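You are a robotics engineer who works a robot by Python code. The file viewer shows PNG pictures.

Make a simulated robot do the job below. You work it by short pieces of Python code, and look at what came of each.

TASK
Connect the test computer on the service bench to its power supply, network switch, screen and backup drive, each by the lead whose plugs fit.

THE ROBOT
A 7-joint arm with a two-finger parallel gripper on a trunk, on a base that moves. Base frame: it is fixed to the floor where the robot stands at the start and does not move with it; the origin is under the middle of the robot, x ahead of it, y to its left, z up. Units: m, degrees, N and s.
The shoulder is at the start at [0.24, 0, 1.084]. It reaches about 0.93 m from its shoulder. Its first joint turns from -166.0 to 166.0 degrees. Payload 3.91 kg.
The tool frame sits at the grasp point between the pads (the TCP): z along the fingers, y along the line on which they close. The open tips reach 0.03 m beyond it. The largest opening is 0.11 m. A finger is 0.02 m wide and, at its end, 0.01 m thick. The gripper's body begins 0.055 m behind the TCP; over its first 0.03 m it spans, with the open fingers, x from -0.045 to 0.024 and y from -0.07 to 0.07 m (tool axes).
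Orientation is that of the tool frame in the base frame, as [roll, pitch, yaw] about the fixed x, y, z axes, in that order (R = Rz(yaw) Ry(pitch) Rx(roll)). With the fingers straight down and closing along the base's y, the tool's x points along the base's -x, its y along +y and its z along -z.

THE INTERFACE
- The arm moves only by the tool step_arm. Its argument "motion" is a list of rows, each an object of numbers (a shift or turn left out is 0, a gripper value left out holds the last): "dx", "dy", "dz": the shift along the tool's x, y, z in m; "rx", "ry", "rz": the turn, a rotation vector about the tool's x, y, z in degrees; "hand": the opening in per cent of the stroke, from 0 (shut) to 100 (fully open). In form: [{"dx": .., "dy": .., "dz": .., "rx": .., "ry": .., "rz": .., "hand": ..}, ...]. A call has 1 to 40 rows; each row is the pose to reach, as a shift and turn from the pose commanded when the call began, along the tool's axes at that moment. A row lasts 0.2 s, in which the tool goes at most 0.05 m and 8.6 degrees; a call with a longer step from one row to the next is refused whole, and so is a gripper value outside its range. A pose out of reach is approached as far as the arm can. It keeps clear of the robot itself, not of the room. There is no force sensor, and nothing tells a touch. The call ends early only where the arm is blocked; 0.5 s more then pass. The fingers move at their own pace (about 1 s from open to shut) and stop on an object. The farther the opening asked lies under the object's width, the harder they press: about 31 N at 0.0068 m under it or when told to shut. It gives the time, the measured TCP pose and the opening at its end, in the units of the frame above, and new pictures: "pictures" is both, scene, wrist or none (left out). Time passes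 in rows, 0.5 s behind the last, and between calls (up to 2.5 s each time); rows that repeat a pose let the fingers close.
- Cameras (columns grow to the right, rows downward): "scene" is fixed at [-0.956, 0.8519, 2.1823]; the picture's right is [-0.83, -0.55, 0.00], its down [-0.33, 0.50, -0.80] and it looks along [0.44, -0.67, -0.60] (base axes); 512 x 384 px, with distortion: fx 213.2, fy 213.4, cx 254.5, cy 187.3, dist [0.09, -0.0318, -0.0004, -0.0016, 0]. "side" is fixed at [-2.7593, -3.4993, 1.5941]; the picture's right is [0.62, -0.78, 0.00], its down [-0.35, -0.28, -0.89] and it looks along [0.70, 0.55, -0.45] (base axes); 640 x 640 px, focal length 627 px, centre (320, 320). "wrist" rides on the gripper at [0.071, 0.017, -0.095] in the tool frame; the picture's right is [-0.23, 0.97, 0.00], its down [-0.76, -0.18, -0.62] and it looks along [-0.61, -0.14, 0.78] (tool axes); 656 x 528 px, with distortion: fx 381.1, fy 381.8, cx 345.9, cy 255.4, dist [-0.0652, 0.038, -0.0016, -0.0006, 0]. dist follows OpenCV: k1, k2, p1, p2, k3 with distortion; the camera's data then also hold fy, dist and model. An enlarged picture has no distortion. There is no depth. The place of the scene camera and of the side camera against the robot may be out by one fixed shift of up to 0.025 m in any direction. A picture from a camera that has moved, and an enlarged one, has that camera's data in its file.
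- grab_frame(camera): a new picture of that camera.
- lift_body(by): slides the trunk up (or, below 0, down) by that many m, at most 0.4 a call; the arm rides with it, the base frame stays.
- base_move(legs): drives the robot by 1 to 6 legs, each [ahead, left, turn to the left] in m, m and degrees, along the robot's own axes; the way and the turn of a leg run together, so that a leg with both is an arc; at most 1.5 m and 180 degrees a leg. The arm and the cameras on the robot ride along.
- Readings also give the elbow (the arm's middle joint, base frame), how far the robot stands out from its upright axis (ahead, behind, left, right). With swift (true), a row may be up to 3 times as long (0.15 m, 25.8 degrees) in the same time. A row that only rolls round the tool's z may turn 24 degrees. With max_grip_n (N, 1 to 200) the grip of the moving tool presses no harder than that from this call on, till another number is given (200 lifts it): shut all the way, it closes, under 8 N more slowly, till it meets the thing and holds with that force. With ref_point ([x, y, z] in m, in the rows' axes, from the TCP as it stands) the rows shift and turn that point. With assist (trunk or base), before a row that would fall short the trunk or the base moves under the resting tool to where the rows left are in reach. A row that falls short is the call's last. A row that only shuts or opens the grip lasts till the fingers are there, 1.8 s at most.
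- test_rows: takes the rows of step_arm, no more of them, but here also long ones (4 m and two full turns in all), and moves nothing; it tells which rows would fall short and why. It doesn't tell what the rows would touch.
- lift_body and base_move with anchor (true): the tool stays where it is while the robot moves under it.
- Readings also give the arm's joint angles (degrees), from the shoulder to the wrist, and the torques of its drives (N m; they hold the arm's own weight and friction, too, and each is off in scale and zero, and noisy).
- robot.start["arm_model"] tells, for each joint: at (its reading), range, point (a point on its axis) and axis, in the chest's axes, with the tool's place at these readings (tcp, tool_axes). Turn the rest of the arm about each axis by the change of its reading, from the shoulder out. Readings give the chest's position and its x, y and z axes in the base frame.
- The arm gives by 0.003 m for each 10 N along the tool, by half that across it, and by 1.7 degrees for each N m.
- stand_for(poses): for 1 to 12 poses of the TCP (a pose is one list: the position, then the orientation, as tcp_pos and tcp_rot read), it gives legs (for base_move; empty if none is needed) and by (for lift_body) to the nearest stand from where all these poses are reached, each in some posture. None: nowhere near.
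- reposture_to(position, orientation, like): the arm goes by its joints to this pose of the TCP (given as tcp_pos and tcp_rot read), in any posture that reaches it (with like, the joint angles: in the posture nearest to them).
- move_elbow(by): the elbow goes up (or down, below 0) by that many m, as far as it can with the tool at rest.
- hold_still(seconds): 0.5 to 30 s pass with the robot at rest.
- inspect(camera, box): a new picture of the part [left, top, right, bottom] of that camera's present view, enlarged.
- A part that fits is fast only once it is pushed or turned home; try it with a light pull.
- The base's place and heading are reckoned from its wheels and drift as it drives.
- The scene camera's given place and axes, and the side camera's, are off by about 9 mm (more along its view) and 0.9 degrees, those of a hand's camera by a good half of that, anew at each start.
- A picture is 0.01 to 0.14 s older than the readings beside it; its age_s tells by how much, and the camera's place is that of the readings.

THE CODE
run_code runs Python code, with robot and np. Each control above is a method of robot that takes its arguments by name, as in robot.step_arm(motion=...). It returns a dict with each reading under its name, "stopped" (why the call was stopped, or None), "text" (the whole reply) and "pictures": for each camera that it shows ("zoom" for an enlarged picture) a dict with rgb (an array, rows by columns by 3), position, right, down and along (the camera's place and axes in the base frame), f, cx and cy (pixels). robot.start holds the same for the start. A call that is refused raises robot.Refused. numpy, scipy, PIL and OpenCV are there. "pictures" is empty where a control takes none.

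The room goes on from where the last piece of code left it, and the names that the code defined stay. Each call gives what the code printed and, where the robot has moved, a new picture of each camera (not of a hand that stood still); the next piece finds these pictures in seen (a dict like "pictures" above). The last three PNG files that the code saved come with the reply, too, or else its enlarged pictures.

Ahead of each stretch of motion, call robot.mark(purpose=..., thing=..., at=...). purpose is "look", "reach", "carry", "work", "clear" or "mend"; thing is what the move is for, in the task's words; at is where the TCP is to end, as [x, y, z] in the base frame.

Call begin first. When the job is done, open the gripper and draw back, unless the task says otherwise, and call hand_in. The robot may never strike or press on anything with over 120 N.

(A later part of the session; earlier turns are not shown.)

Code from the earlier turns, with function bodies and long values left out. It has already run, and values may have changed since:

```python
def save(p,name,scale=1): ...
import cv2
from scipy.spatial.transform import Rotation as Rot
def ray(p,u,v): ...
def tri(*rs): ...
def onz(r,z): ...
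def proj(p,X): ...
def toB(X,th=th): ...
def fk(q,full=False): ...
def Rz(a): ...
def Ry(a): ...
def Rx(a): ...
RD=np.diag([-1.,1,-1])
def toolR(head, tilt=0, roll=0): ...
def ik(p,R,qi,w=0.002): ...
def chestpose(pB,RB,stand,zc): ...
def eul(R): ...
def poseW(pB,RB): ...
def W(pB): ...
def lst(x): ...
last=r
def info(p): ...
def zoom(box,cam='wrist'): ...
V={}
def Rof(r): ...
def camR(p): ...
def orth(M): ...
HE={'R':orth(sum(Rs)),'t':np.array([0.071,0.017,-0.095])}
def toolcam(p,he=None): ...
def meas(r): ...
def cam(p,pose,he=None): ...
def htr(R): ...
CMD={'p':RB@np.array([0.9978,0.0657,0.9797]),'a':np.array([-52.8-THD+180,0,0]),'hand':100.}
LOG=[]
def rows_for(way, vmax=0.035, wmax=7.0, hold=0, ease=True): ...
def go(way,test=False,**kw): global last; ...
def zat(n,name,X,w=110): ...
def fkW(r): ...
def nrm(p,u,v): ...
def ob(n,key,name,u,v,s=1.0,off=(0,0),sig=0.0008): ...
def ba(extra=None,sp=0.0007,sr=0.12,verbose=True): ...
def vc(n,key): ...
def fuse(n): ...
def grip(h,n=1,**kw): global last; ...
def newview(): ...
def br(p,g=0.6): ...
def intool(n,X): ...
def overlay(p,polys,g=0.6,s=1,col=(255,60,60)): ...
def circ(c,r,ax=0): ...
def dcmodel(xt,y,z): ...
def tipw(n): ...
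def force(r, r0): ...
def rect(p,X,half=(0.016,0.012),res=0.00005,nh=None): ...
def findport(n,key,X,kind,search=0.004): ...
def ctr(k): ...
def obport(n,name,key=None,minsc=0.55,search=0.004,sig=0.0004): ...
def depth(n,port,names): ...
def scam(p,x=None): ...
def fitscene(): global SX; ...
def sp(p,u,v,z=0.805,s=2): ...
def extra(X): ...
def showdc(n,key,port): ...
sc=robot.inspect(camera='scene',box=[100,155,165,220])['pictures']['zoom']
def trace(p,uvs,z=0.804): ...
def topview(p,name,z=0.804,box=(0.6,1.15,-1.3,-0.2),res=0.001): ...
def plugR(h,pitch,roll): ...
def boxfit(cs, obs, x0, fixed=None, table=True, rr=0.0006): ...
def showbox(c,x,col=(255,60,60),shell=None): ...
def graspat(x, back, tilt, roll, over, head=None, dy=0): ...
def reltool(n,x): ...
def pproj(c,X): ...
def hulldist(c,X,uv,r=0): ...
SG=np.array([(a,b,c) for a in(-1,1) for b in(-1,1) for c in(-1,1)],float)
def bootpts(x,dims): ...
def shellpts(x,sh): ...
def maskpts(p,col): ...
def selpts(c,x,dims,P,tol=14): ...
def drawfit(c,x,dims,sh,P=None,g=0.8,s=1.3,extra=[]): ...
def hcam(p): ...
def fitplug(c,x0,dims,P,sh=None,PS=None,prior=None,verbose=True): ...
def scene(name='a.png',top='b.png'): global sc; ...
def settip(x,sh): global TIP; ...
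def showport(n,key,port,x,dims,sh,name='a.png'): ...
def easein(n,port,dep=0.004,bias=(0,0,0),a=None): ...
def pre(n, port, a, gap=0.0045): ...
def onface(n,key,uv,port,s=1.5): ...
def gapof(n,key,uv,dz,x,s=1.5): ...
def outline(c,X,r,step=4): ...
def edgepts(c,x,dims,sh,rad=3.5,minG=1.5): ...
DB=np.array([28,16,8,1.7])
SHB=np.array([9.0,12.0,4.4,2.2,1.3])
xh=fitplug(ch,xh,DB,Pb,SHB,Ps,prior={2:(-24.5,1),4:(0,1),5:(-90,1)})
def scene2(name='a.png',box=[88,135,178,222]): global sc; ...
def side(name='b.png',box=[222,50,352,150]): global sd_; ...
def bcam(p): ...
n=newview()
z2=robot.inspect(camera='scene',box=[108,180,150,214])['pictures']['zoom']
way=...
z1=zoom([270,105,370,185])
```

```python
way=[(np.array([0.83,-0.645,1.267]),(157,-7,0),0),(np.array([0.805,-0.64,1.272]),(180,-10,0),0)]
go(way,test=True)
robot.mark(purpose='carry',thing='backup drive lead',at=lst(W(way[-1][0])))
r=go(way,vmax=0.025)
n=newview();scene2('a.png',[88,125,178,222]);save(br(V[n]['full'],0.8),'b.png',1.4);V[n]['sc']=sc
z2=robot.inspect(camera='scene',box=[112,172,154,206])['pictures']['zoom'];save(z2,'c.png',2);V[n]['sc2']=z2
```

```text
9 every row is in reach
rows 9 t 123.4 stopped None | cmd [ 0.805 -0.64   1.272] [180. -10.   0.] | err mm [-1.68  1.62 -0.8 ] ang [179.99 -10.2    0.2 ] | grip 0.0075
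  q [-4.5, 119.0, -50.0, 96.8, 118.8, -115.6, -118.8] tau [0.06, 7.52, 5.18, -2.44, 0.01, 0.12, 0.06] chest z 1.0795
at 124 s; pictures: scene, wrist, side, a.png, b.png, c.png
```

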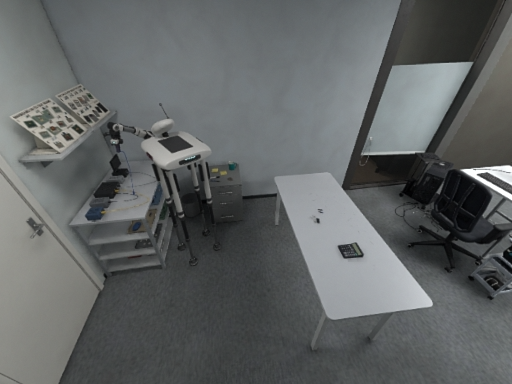

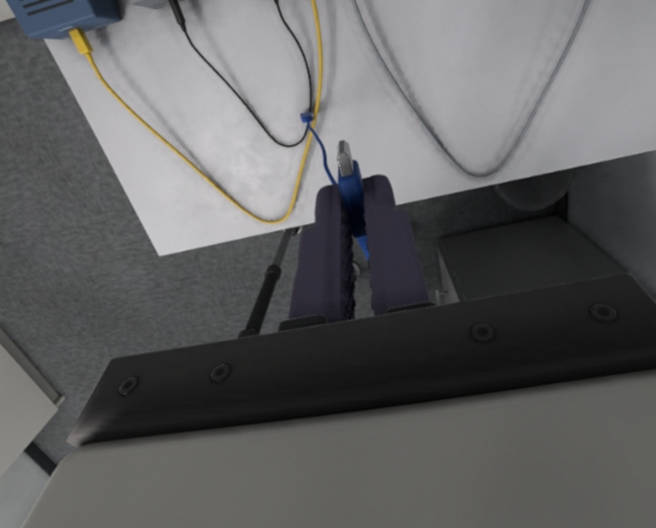

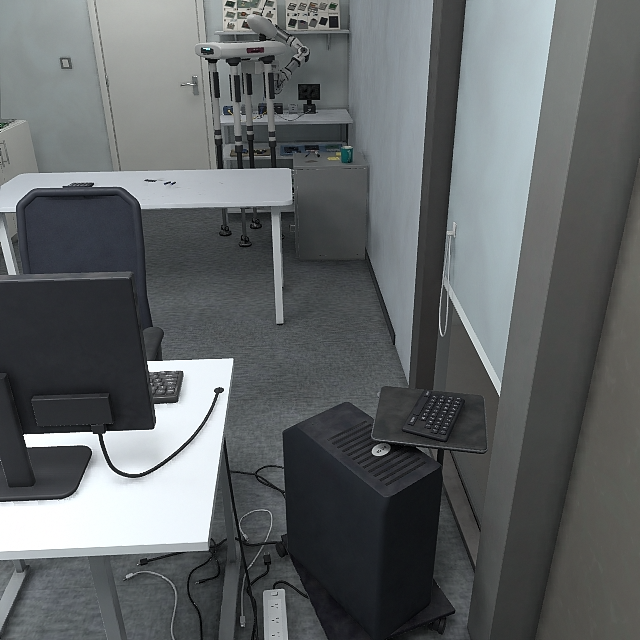

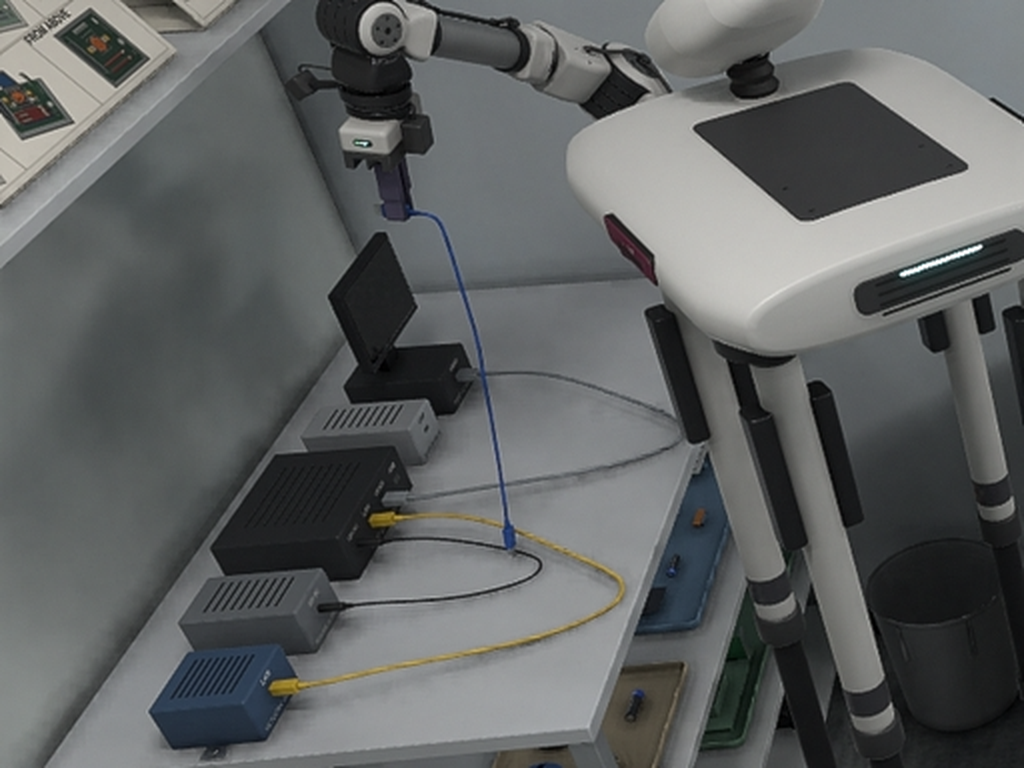

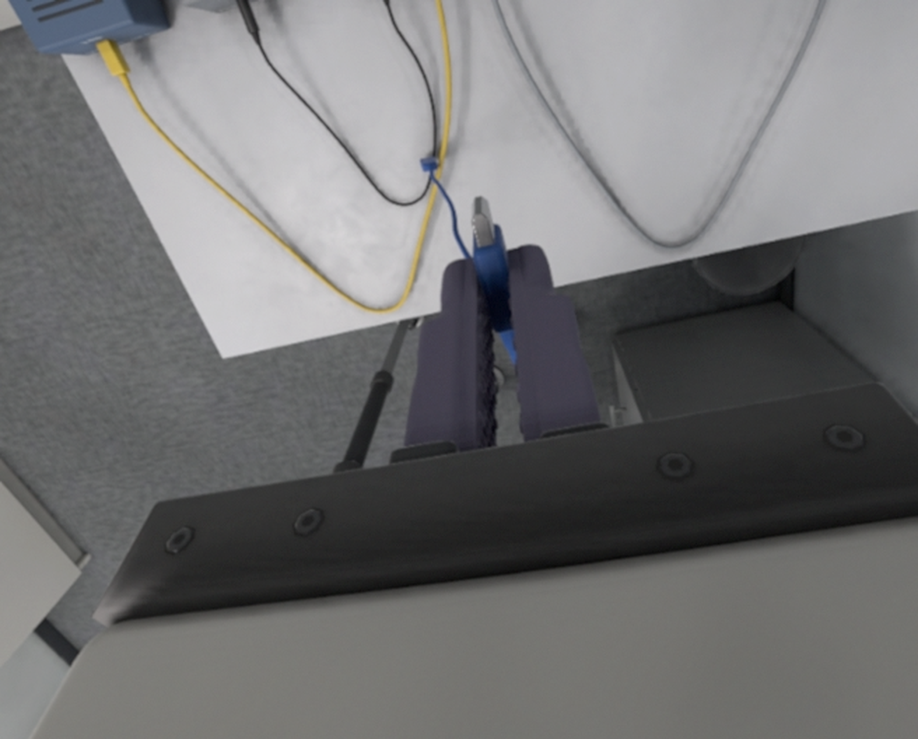

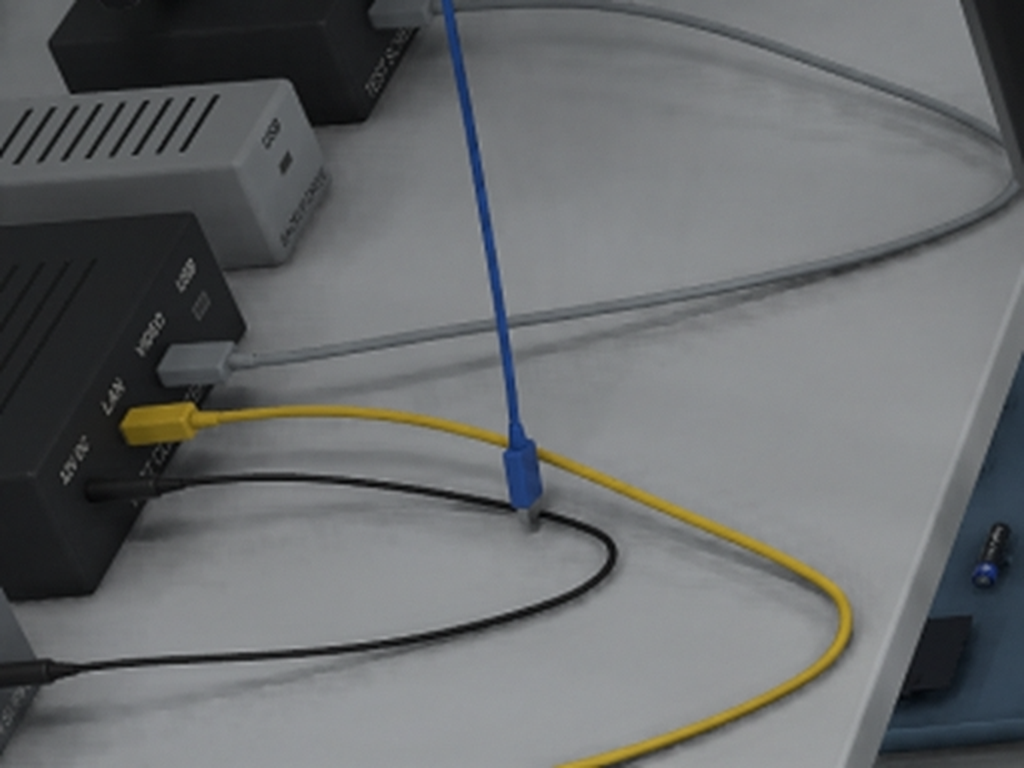

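```python
n=newview()
z1=zoom([260,75,360,155]);V[n]['b1']=z1;save(br(z1,0.8),'a.png',1.4)
z2=robot.inspect(camera='scene',box=[122,182,146,202])['pictures']['zoom'];save(z2,'b.png',2);V[n]['sc2']=z2
side('c.png',[222,75,302,135])
```

```text
at 124 s; pictures: a.png, b.png, c.png
```

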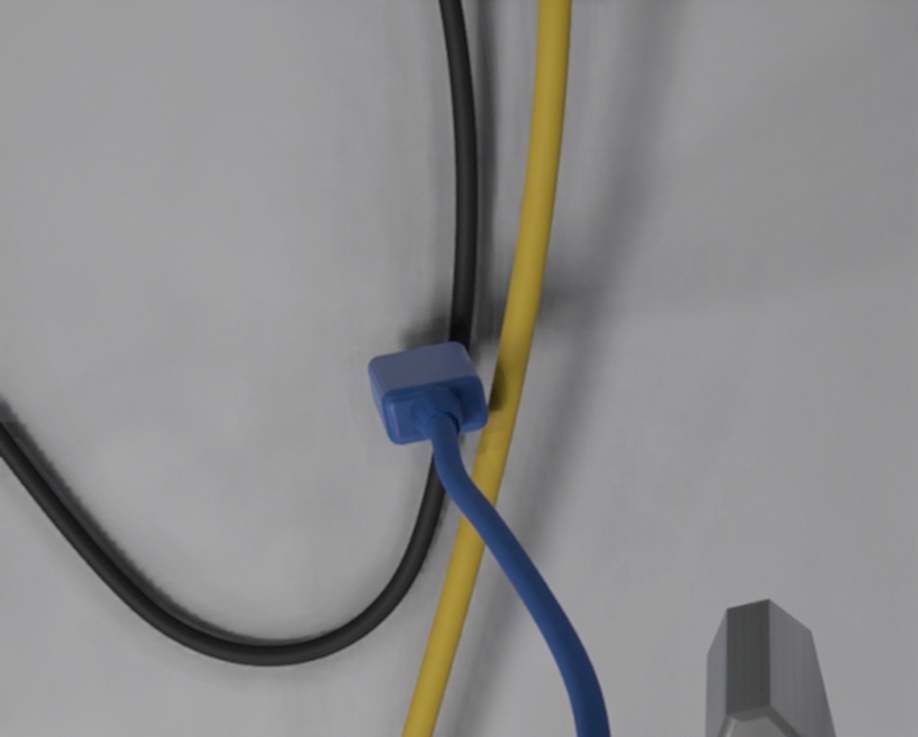

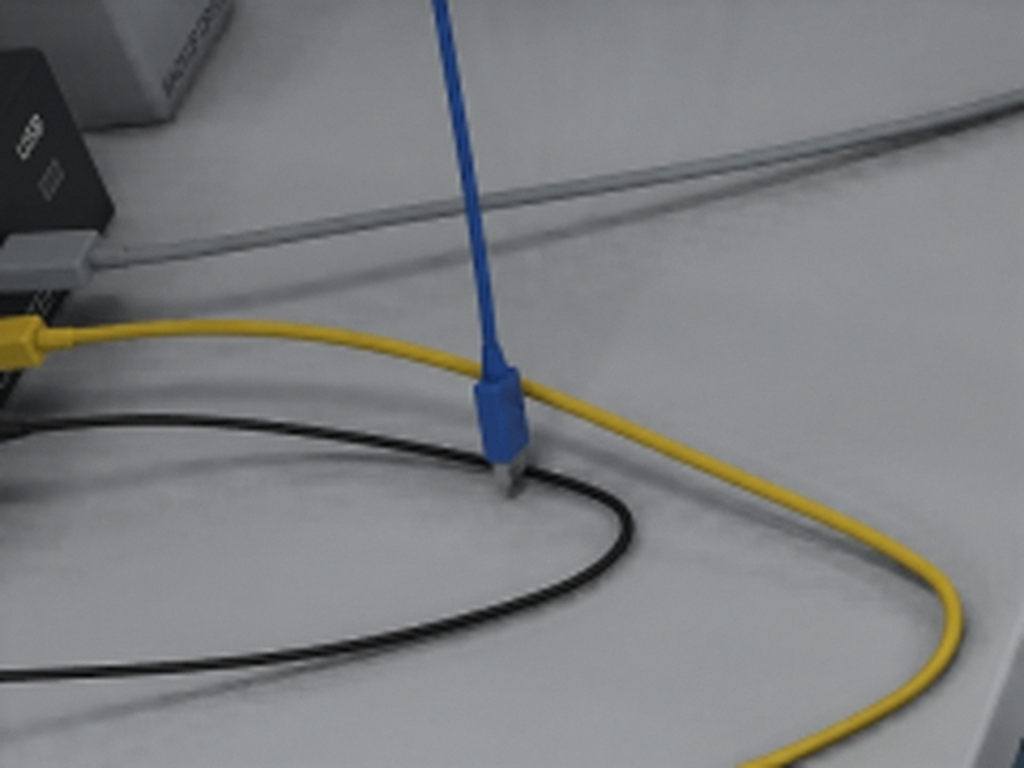

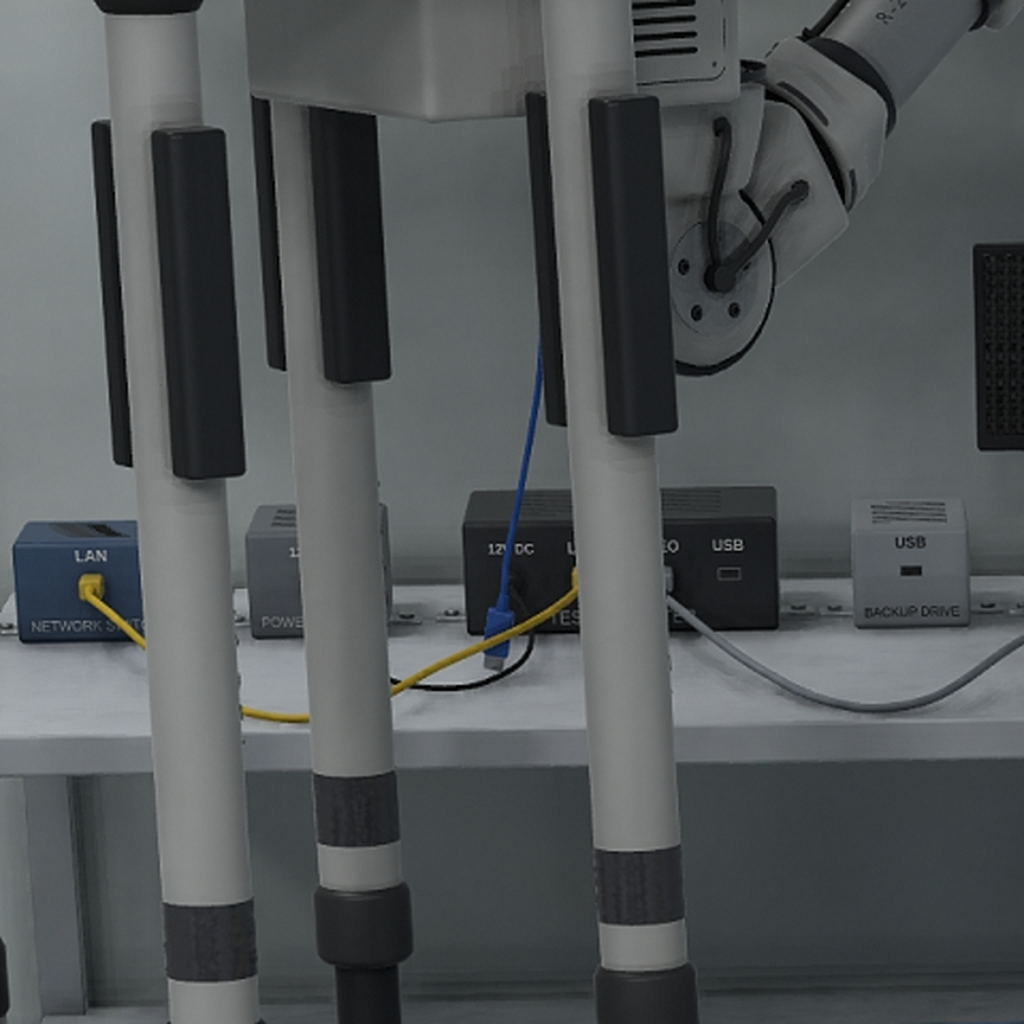

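```python
for z,tl in((1.297,-10),(1.30,-15),(1.305,-20)):
    way=[(np.array([0.845,-0.655,z]),(180,tl,0),0)]
    go(way,test=True)
print(tri(ray(scam(V[n]['sc2']),510/2,497/2),ray(bcam(sd_),493/1.6,670/1.6)))
```

```text
3 every row is in reach
3 every row is in reach
3 every row is in reach
(array([ 0.8197, -0.5897,  0.7862]), [0.009891404144846034, 0.00989140414484617])
at 124 s; pictures: scene, wrist, side
```

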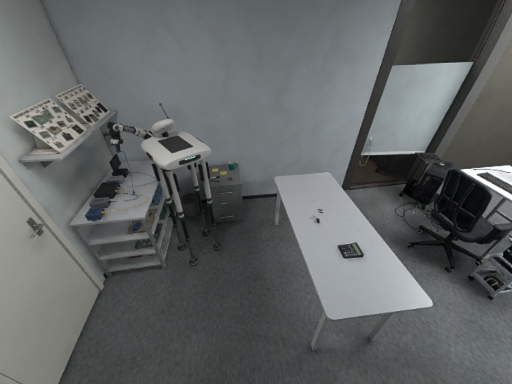

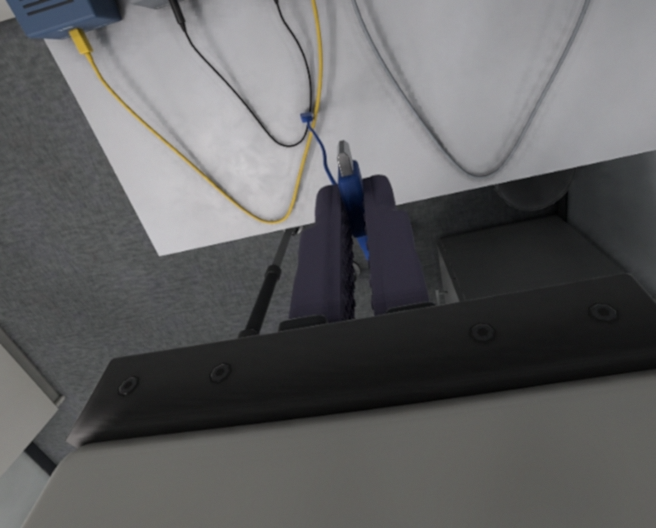

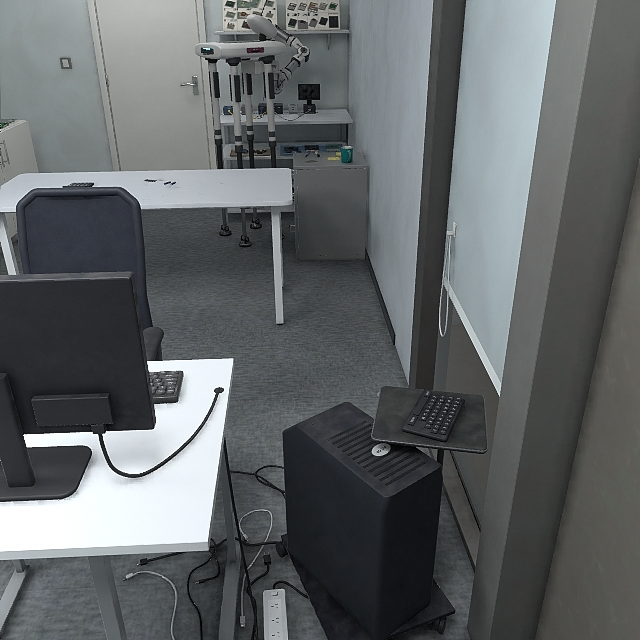

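```python
way=[(np.array([0.84,-0.655,1.303]),(180,-13,0),0)]
robot.mark(purpose='carry',thing='backup drive lead',at=lst(W(way[-1][0])))
r=go(way,vmax=0.015)
n=newview();scene2('a.png',[88,125,178,222]);V[n]['sc']=sc
z2=robot.inspect(camera='scene',box=[112,172,154,206])['pictures']['zoom'];save(z2,'c.png',2);V[n]['sc2']=z2
```

```text
rows 5 t 125.0 stopped None | cmd [ 0.84  -0.655  1.303] [180. -13.   0.] | err mm [-1.06  0.4   0.5 ] ang [179.99 -13.1    0.1 ] | grip 0.0075
  q [-5.7, 121.8, -51.8, 87.8, 114.6, -115.8, -126.9] tau [0.48, 8.17, 5.28, -2.14, -0.1, 0.03, 0.13] chest z 1.0796
at 126 s; pictures: scene, wrist, side, a.png, c.png
```

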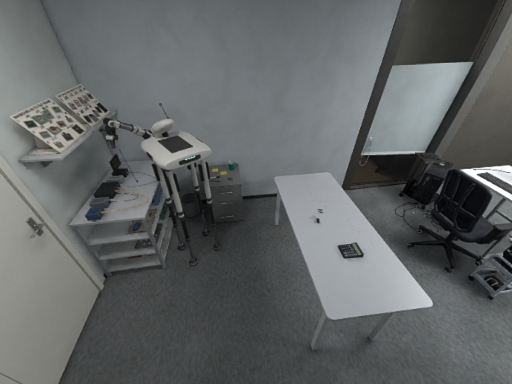

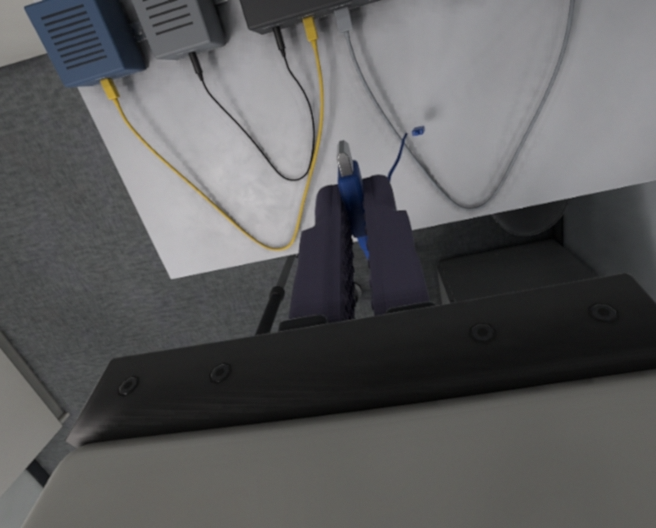

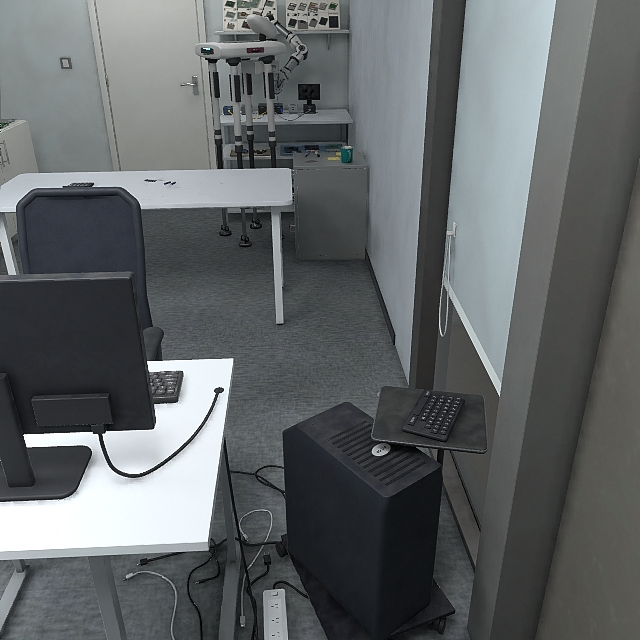

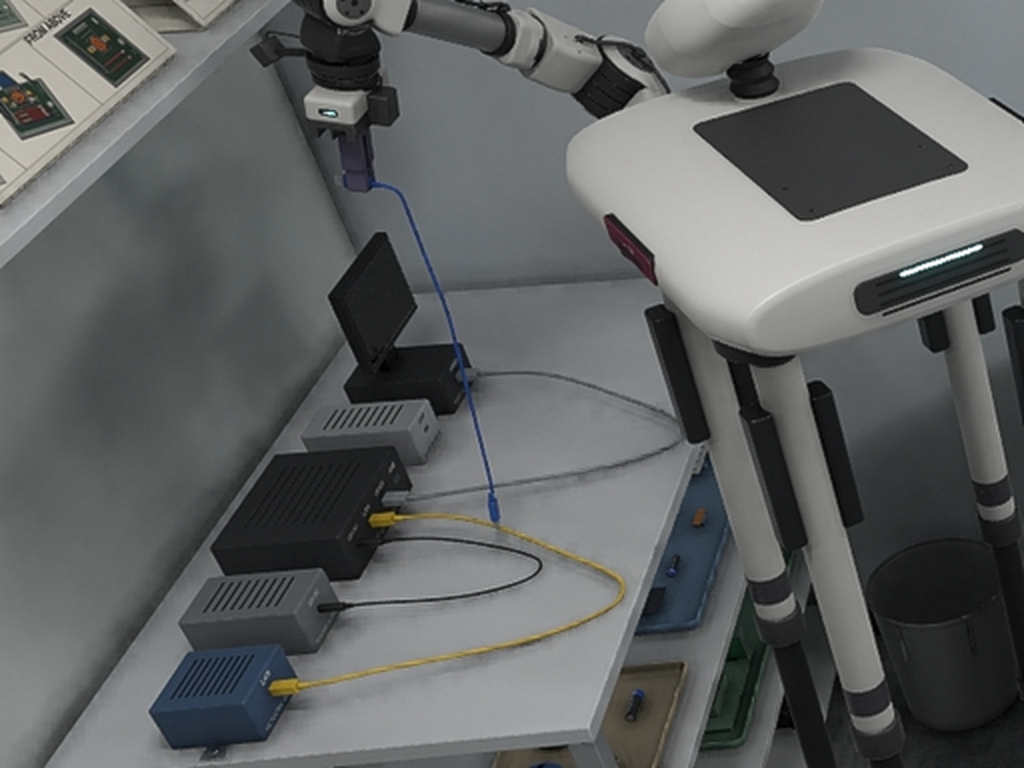

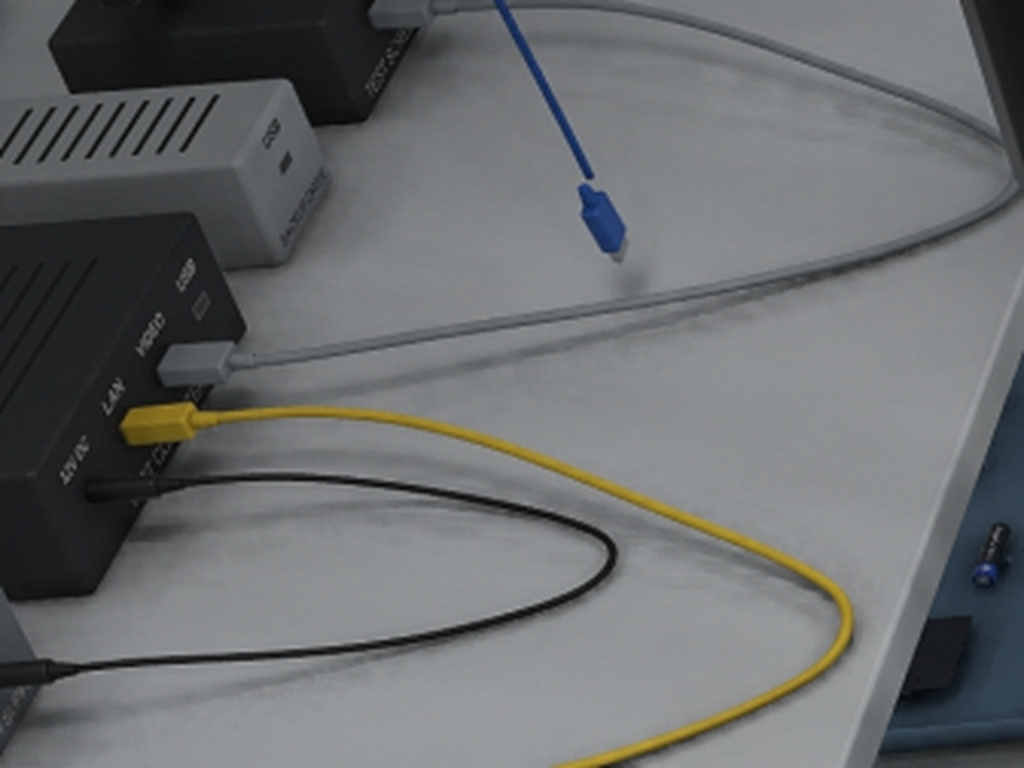

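```python
def b1pos():
    g=robot.grab_frame(camera='wrist');p=g['pictures']['wrist'];f=p['rgb'].astype(int)
    m=(f[...,2]-f[...,0]>35);m[150:]=0;m[:95]=0;m[:,:280]=0;m[138:,330:362]=0
    m=cv2.erode(m.astype(np.uint8),np.ones((4,4)));ys,xs=np.nonzero(m)
    if len(xs)==0: return g.get('t'),None
    return g.get('t'),onz(ray(cam(p,V[n]['pose']),xs.mean(),ys.mean()),0.86)
for i in range(14): print(b1pos())
```

```text
(None, array([ 0.8043, -0.7038,  0.86  ]))
(None, array([ 0.8108, -0.6545,  0.86  ]))
(None, None)
(None, array([ 0.8134, -0.5971,  0.86  ]))
(None, None)
(None, array([ 0.8057, -0.6631,  0.86  ]))
(None, array([ 0.8022, -0.6963,  0.86  ]))
(None, array([ 0.8019, -0.7122,  0.86  ]))
(None, array([ 0.8047, -0.6997,  0.86  ]))
(None, array([ 0.8087, -0.6701,  0.86  ]))
(None, None)
(None, None)
(None, None)
(None, array([ 0.8074, -0.6492,  0.86  ]))
at 131 s; pictures: none, as the robot has not moved
```

```python
w1=[(np.array([0.893,-0.812,1.298]),(180,-24,0),0)]
w2=[(np.array([0.893,-0.812,1.268]),(180,-24,0),0)]
w3=[(np.array([0.83,-0.812,1.225]),(180,-17,0),0),(np.array([0.765,-0.80,1.14]),(180,-8,0),0)]
go(w1+w2+w3,test=True)
R_=toolR(180,-24,0);print('cam',w1[0][0]+R_@HE['t'],'wrist',w1[0][0]-0.205*R_[:,2])
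robot.mark(purpose='carry',thing='backup drive lead',at=lst(W(w3[-1][0])))
def multi(parts,**extra):
    # several stretches with own speeds, sent as one call
    global last
    p0,a0,h0=CMD['p'].copy(),CMD['a'].copy(),CMD['hand'];Qs=[]
    for way,kw in parts:
        _,Q=rows_for(way,**kw);Qs.append(Q);CMD['p']=Q[-1,:3].copy();CMD['a']=Q[-1,3:6].copy();CMD['hand']=float(Q[-1,6])
    Q=np.vstack(Qs);R0=toolR(*a0)
    rows=[dict(zip(['dx','dy','dz','rx','ry','rz','hand'],lst(np.r_[R0.T@(q[:3]-p0),Rot.from_matrix(R0.T@toolR(*q[3:6])).as_rotvec(degrees=True),np.clip(q[6],0,100)]))) for q in Q]
    if extra.pop('test',False):
        CMD['p'],CMD['a'],CMD['hand']=p0,a0,h0;print(len(rows),robot.test_rows(motion=rows)['text']);return
    try: r=robot.step_arm(motion=rows,**extra)
    except Exception:
        CMD['p'],CMD['a'],CMD['hand']=p0,a0,h0;raise
    last=r;p,R=meas(r);LOG.append((CMD['p'].copy(),CMD['a'].copy(),p,R,r))
    print('rows',len(rows),'t',r['t'],'stopped',r['stopped'],'| cmd',CMD['p'],CMD['a'],'| err mm',np.round((p-CMD['p'])*1e3,2),'ang',np.round(htr(R),2),'| grip',r['grip_width'])
    print('  q',r['joint angles'],'tau',r['joint torques'],'chest z',r['chest position'][2]);return r
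r=multi([(w1,dict(vmax=0.028)),(w2,dict(vmax=0.005,ease=False)),(w3,dict(vmax=0.028))])
n=newview();scene2('a.png',[88,125,178,222]);V[n]['sc']=sc;save(br(V[n]['full'],0.8),'b.png',1.4)
z2=robot.inspect(camera='scene',box=[112,168,154,202])['pictures']['zoom'];save(z2,'c.png',2);V[n]['sc2']=z2
```

```text
14 every row is in reach
cam [ 0.9219 -0.8256  1.4286] wrist [ 0.8096 -0.812   1.4853]
rows 24 t 138.7 stopped None | cmd [ 0.765 -0.8    1.14 ] [180.  -8.   0.] | err mm [-0.56 -0.49  0.4 ] ang [179.89  -8.3    0.1 ] | grip 0.0075
  q [28.2, 108.3, -56.7, 117.7, 117.3, -102.4, -137.9] tau [0.46, 7.25, 5.3, -2.9, 0.15, 0.12, 0.03] chest z 1.0799
at 139 s; pictures: scene, wrist, side, a.png, b.png, c.png
```

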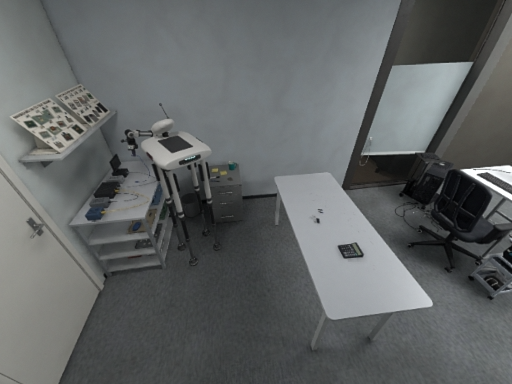

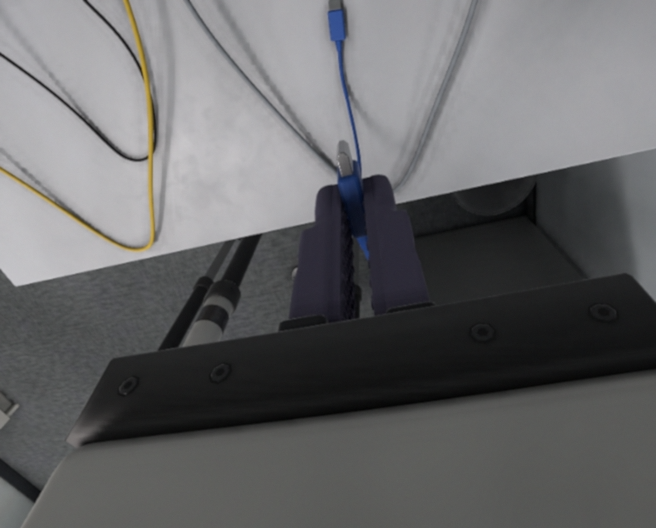

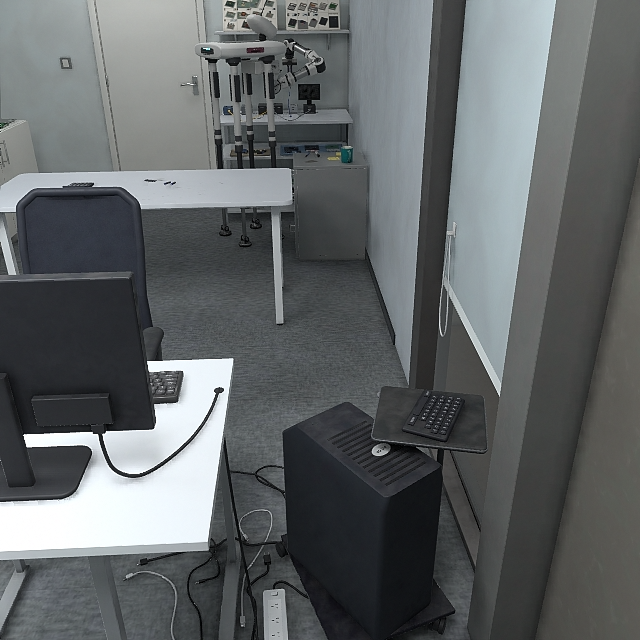

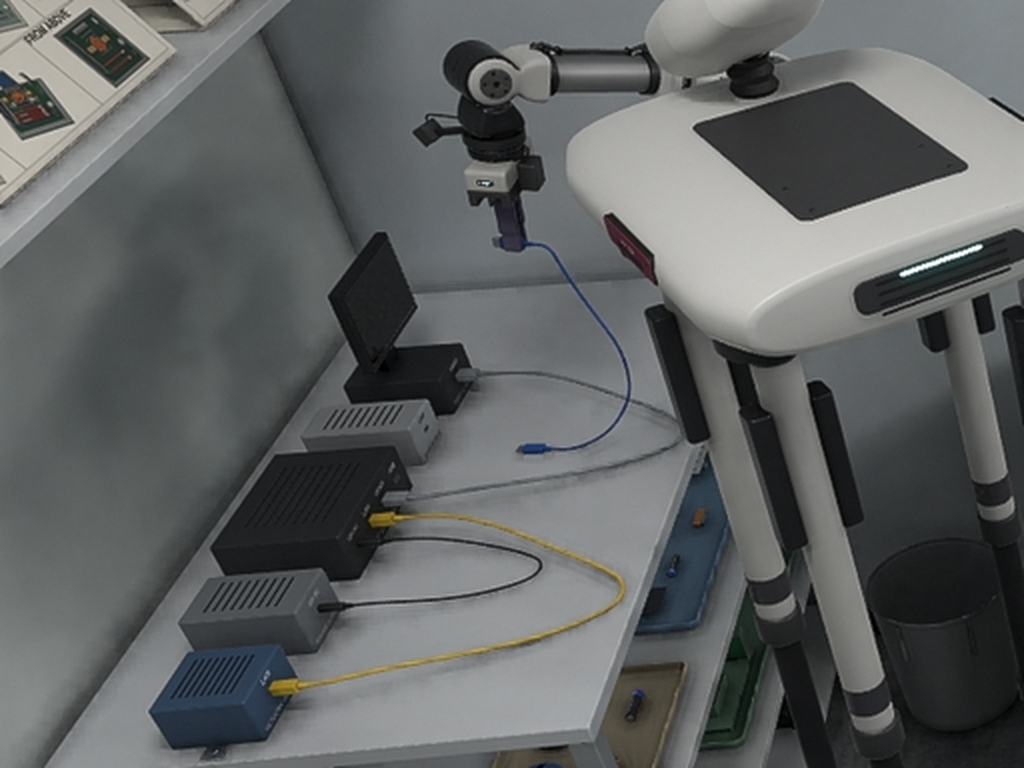

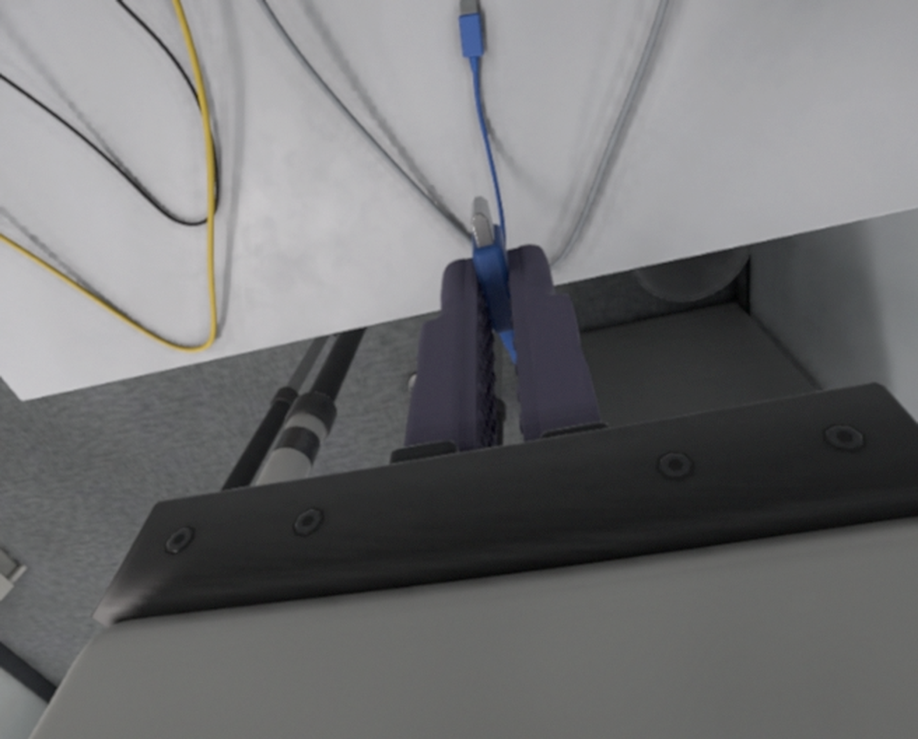

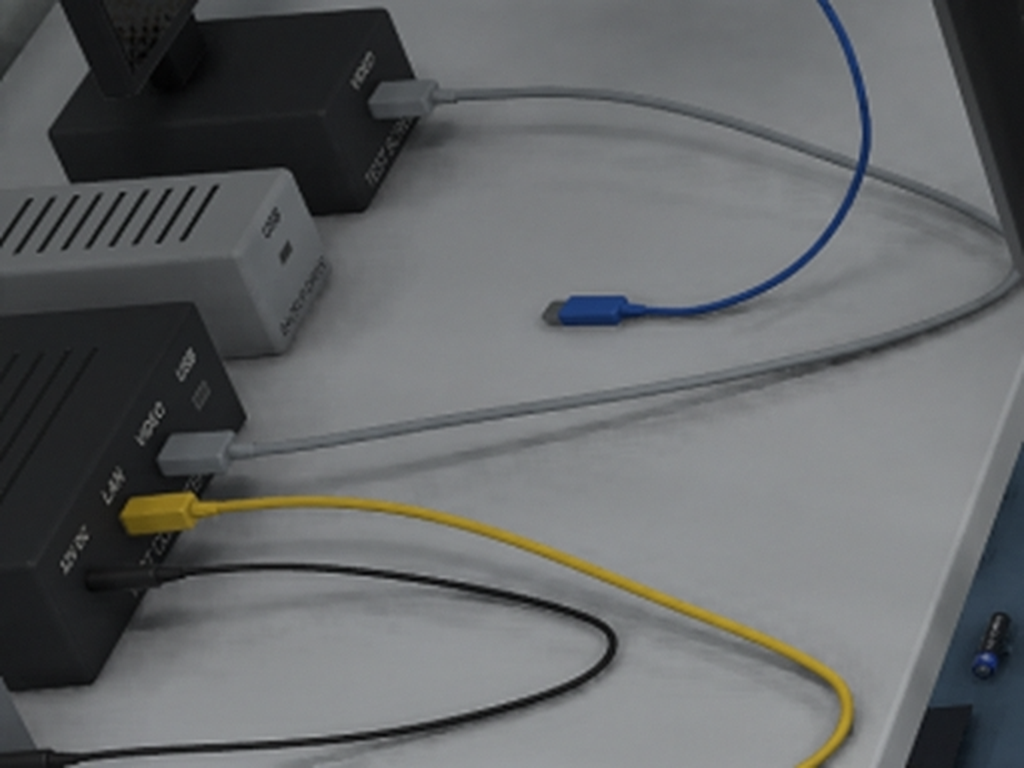

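```python
s2=V[n]['sc2']
print('tip',sp(s2,545,313,0.803),'rear',sp(s2,627,308,0.803))
c=vc(n,'full')
print('wrist rear',onz(ray(c,338,40),0.803),'front',onz(ray(c,335,10),0.803))
for uv in((185,0),(230,60),(280,115),(325,160)): print('grey left',onz(ray(c,*uv),0.812))
for uv in((476,0),(452,70),(425,140)): print('grey right',onz(ray(c,*uv),0.812))
print(xh)
def bodypts(hand=8):
    # corners of fingers, bar and camera in tool axes
    o=hand/2e3;P=[(x,y*s,z) for x in(-.01,.01) for s in(-1,1) for y,z in((o+.01,.03),(o,.03),(o+.016,0.01),(o+.02,-.05))]
    P+=[(x,y,z) for x in(-.045,.024) for y in(-.056,.056) for z in(-.055,-.085)]
    P+=[(.071+a,.017+b,-.095+c_) for a in(-.02,.02) for b in(-.02,.02) for c_ in(-.02,.015)]
    return np.array(P)
for ro in(45,50,55):
    R_=toolR(180,0,-ro);cen=RD@np.array([0,0,-0.0215]);B=(bodypts()-cen)@R_.T
    pl=(SG*[14,4,8]*1e-3)@R_.T
    print(ro,'finger low',B[:16,2].min(),'bar low',B[16:24][B[16:24,2].argmin()],'cam low',B[24:,2].min(),'plug low',pl[:,2].min())
```

```text
tip [ 0.8646 -0.7966  0.803 ] rear [ 0.8268 -0.7957  0.803 ]
wrist rear [ 0.8276 -0.7926  0.803 ] front [ 0.8547 -0.7961  0.803 ]
grey left [ 0.8982 -0.6525  0.812 ]
grey left [ 0.8366 -0.6765  0.812 ]
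grey left [ 0.7702 -0.7111  0.812 ]
grey left [ 0.7087 -0.7474  0.812 ]
grey right [ 0.8305 -0.9339  0.812 ]
grey right [ 0.7728 -0.9043  0.812 ]
grey right [ 0.7057 -0.8662  0.812 ]
[-19.5232   0.5032 -20.8058 180.1843  -0.7622 -89.4151]
45 finger low -0.015909902576697322 bar low [-0.045  -0.0937  0.0145] cam low 0.045608387386532306 plug low -0.00848528137423857
50 finger low -0.016188316886001277 bar low [-0.045  -0.0946  0.0063] cam low 0.03689929798778155 plug low -0.008206478649968226
55 finger low -0.01634352832902978 bar low [-0.045  -0.0948 -0.002 ] cam low 0.027909382650938477 plug low -0.007865219667964336
at 139 s; pictures: none, as the robot has not moved
```

```python
w1=[(np.array([0.77,-0.765,1.03]),(180,-3,0),0),(np.array([0.815,-0.74,0.93]),(180,0,0),0),(np.array([0.874,-0.733,0.858]),(180,0,0),0)]
w2=[(np.array([0.876,-0.733,0.8355]),(180,0,0),0)]
parts=[(w1,dict(vmax=0.03)),(w2,dict(vmax=0.012))]
multi(parts,test=True)
robot.mark(purpose='carry',thing='backup drive lead',at=lst(W(w2[-1][0])))
r=multi(parts)
n=newview();scene2('a.png',[95,152,168,222]);V[n]['sc']=sc
V[n]['h']=zoom([285,120,435,270]);save(br(V[n]['h'],0.8),'b.png',1.3)
z2=robot.inspect(camera='scene',box=[116,168,158,202])['pictures']['zoom'];save(z2,'c.png',2);V[n]['sc2']=z2
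```

```text
18 every row is in reach
rows 18 t 142.7 stopped None | cmd [ 0.876  -0.733   0.8355] [180.   0.   0.] | err mm [ 0.68  0.73 -0.4 ] ang [-179.91   -0.2     0.  ] | grip 0.0075
  q [4.8, 92.5, -96.9, 110.8, 89.8, -82.5, -131.2] tau [0.13, 9.93, 6.89, 0.65, 0.14, 0.06, 0.06] chest z 1.0752
at 143 s; pictures: scene, wrist, side, a.png, b.png, c.png
```

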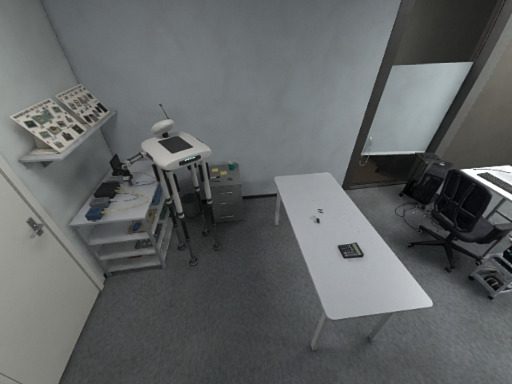

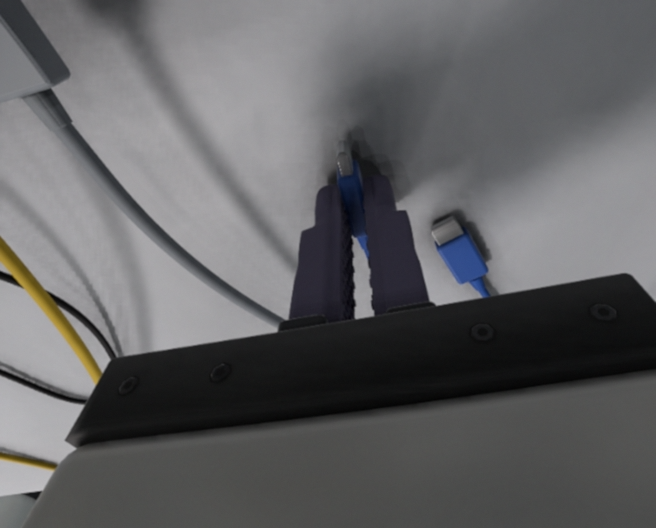

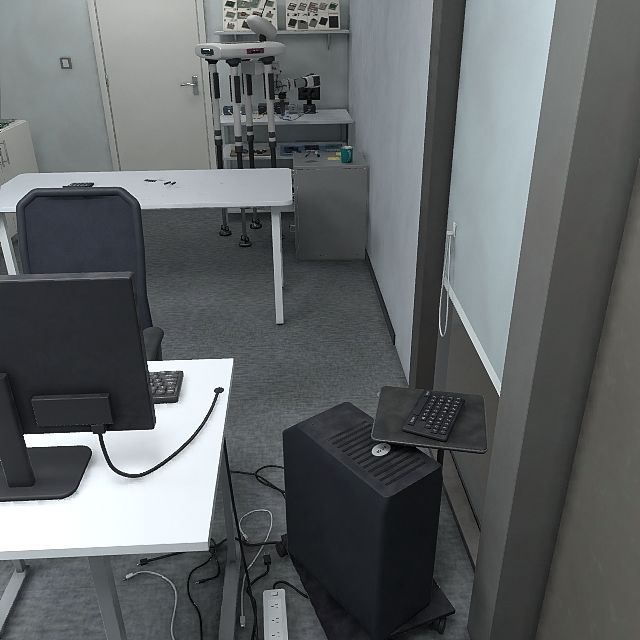

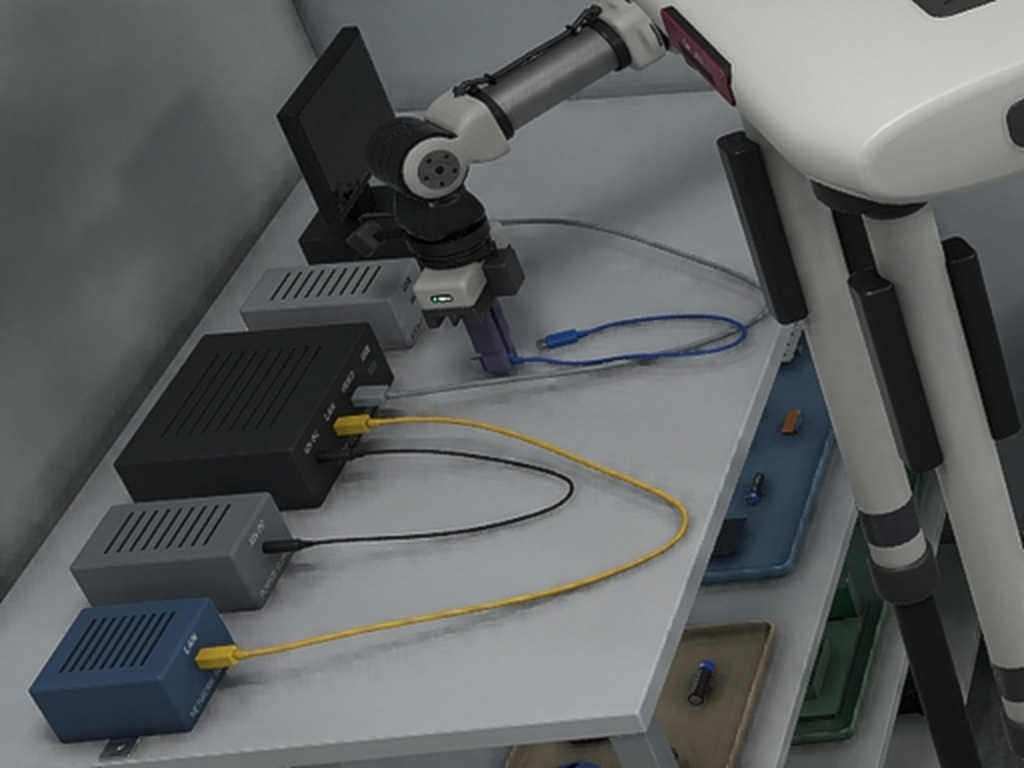

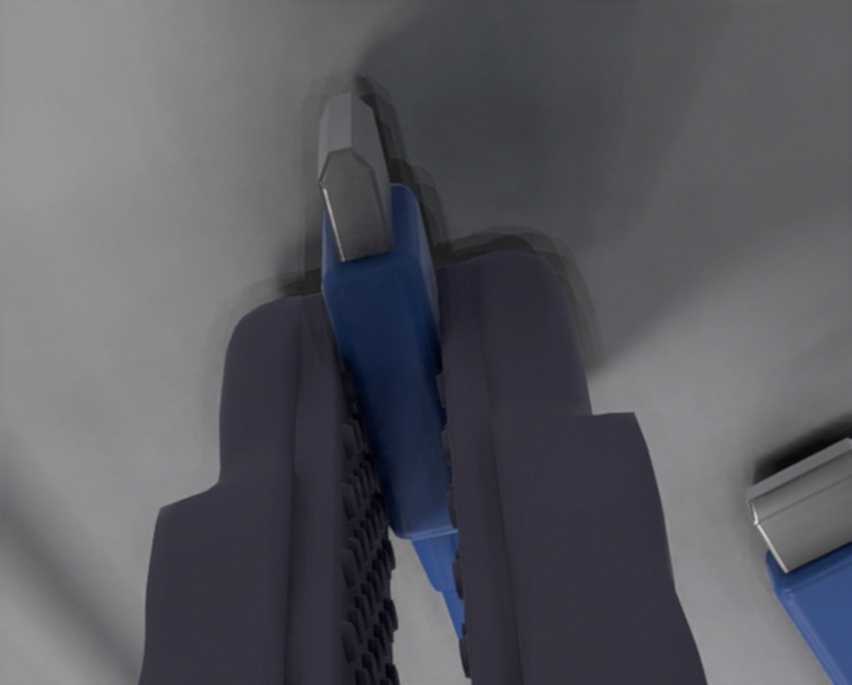

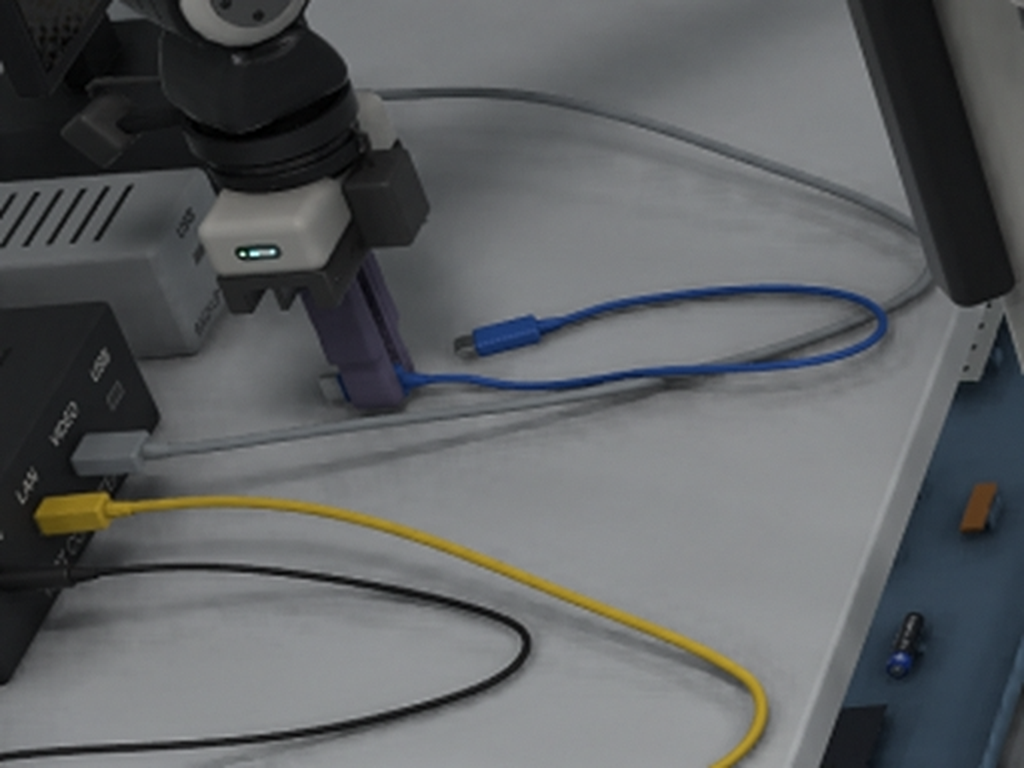

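```python
V[n]['b1']=zoom([410,200,530,297]);c=vc(n,'b1')
P=maskpts(c,'b')
f0=onz(ray(vc(n,'full'),450,241),0.8072);r0_=onz(ray(vc(n,'full'),476,278),0.8072);print(f0,r0_)
x1=np.r_[f0[:2]*1e3,803.2,np.degrees(np.arctan2(*(f0-r0_)[1::-1])),0,0]
x1=fitplug(c,x1,DB,selpts(c,x1,DB,P,tol=30),prior={2:(803.2,1),4:(0,1),5:(0,10)})
for it in range(2):
    Pb,Ps=edgepts(c,x1,DB,SHB,rad=5 if it==0 else 3);x1=fitplug(c,x1,DB,Pb,SHB,Ps,prior={2:(803.2,2),4:(0,2),5:(0,10)})
save(drawfit(c,x1,DB,SHB,np.vstack([Pb,Ps]),0.8,1.4),'a.png');save(br(c,0.8),'b.png',1.4)
```

```text
[ 0.8483 -0.7675  0.8072] [ 0.8231 -0.7784  0.8072]
fit [ 843.36 -769.07  798.77   20.57    0.19   -0.57] sd [0.49 0.1  0.68 0.19 0.76 1.09] n 201 rms 4.44
fit [ 845.92 -768.82  802.21   19.91    2.59   -0.05] sd [0.44 0.08 0.56 0.13 0.35 0.53] n 114 rms 1.38
fit [ 846.78 -768.69  803.3    19.87    3.2     0.17] sd [0.31 0.07 0.41 0.1  0.29 0.52] n 149 rms 0.84
at 143 s; pictures: a.png, b.png
```

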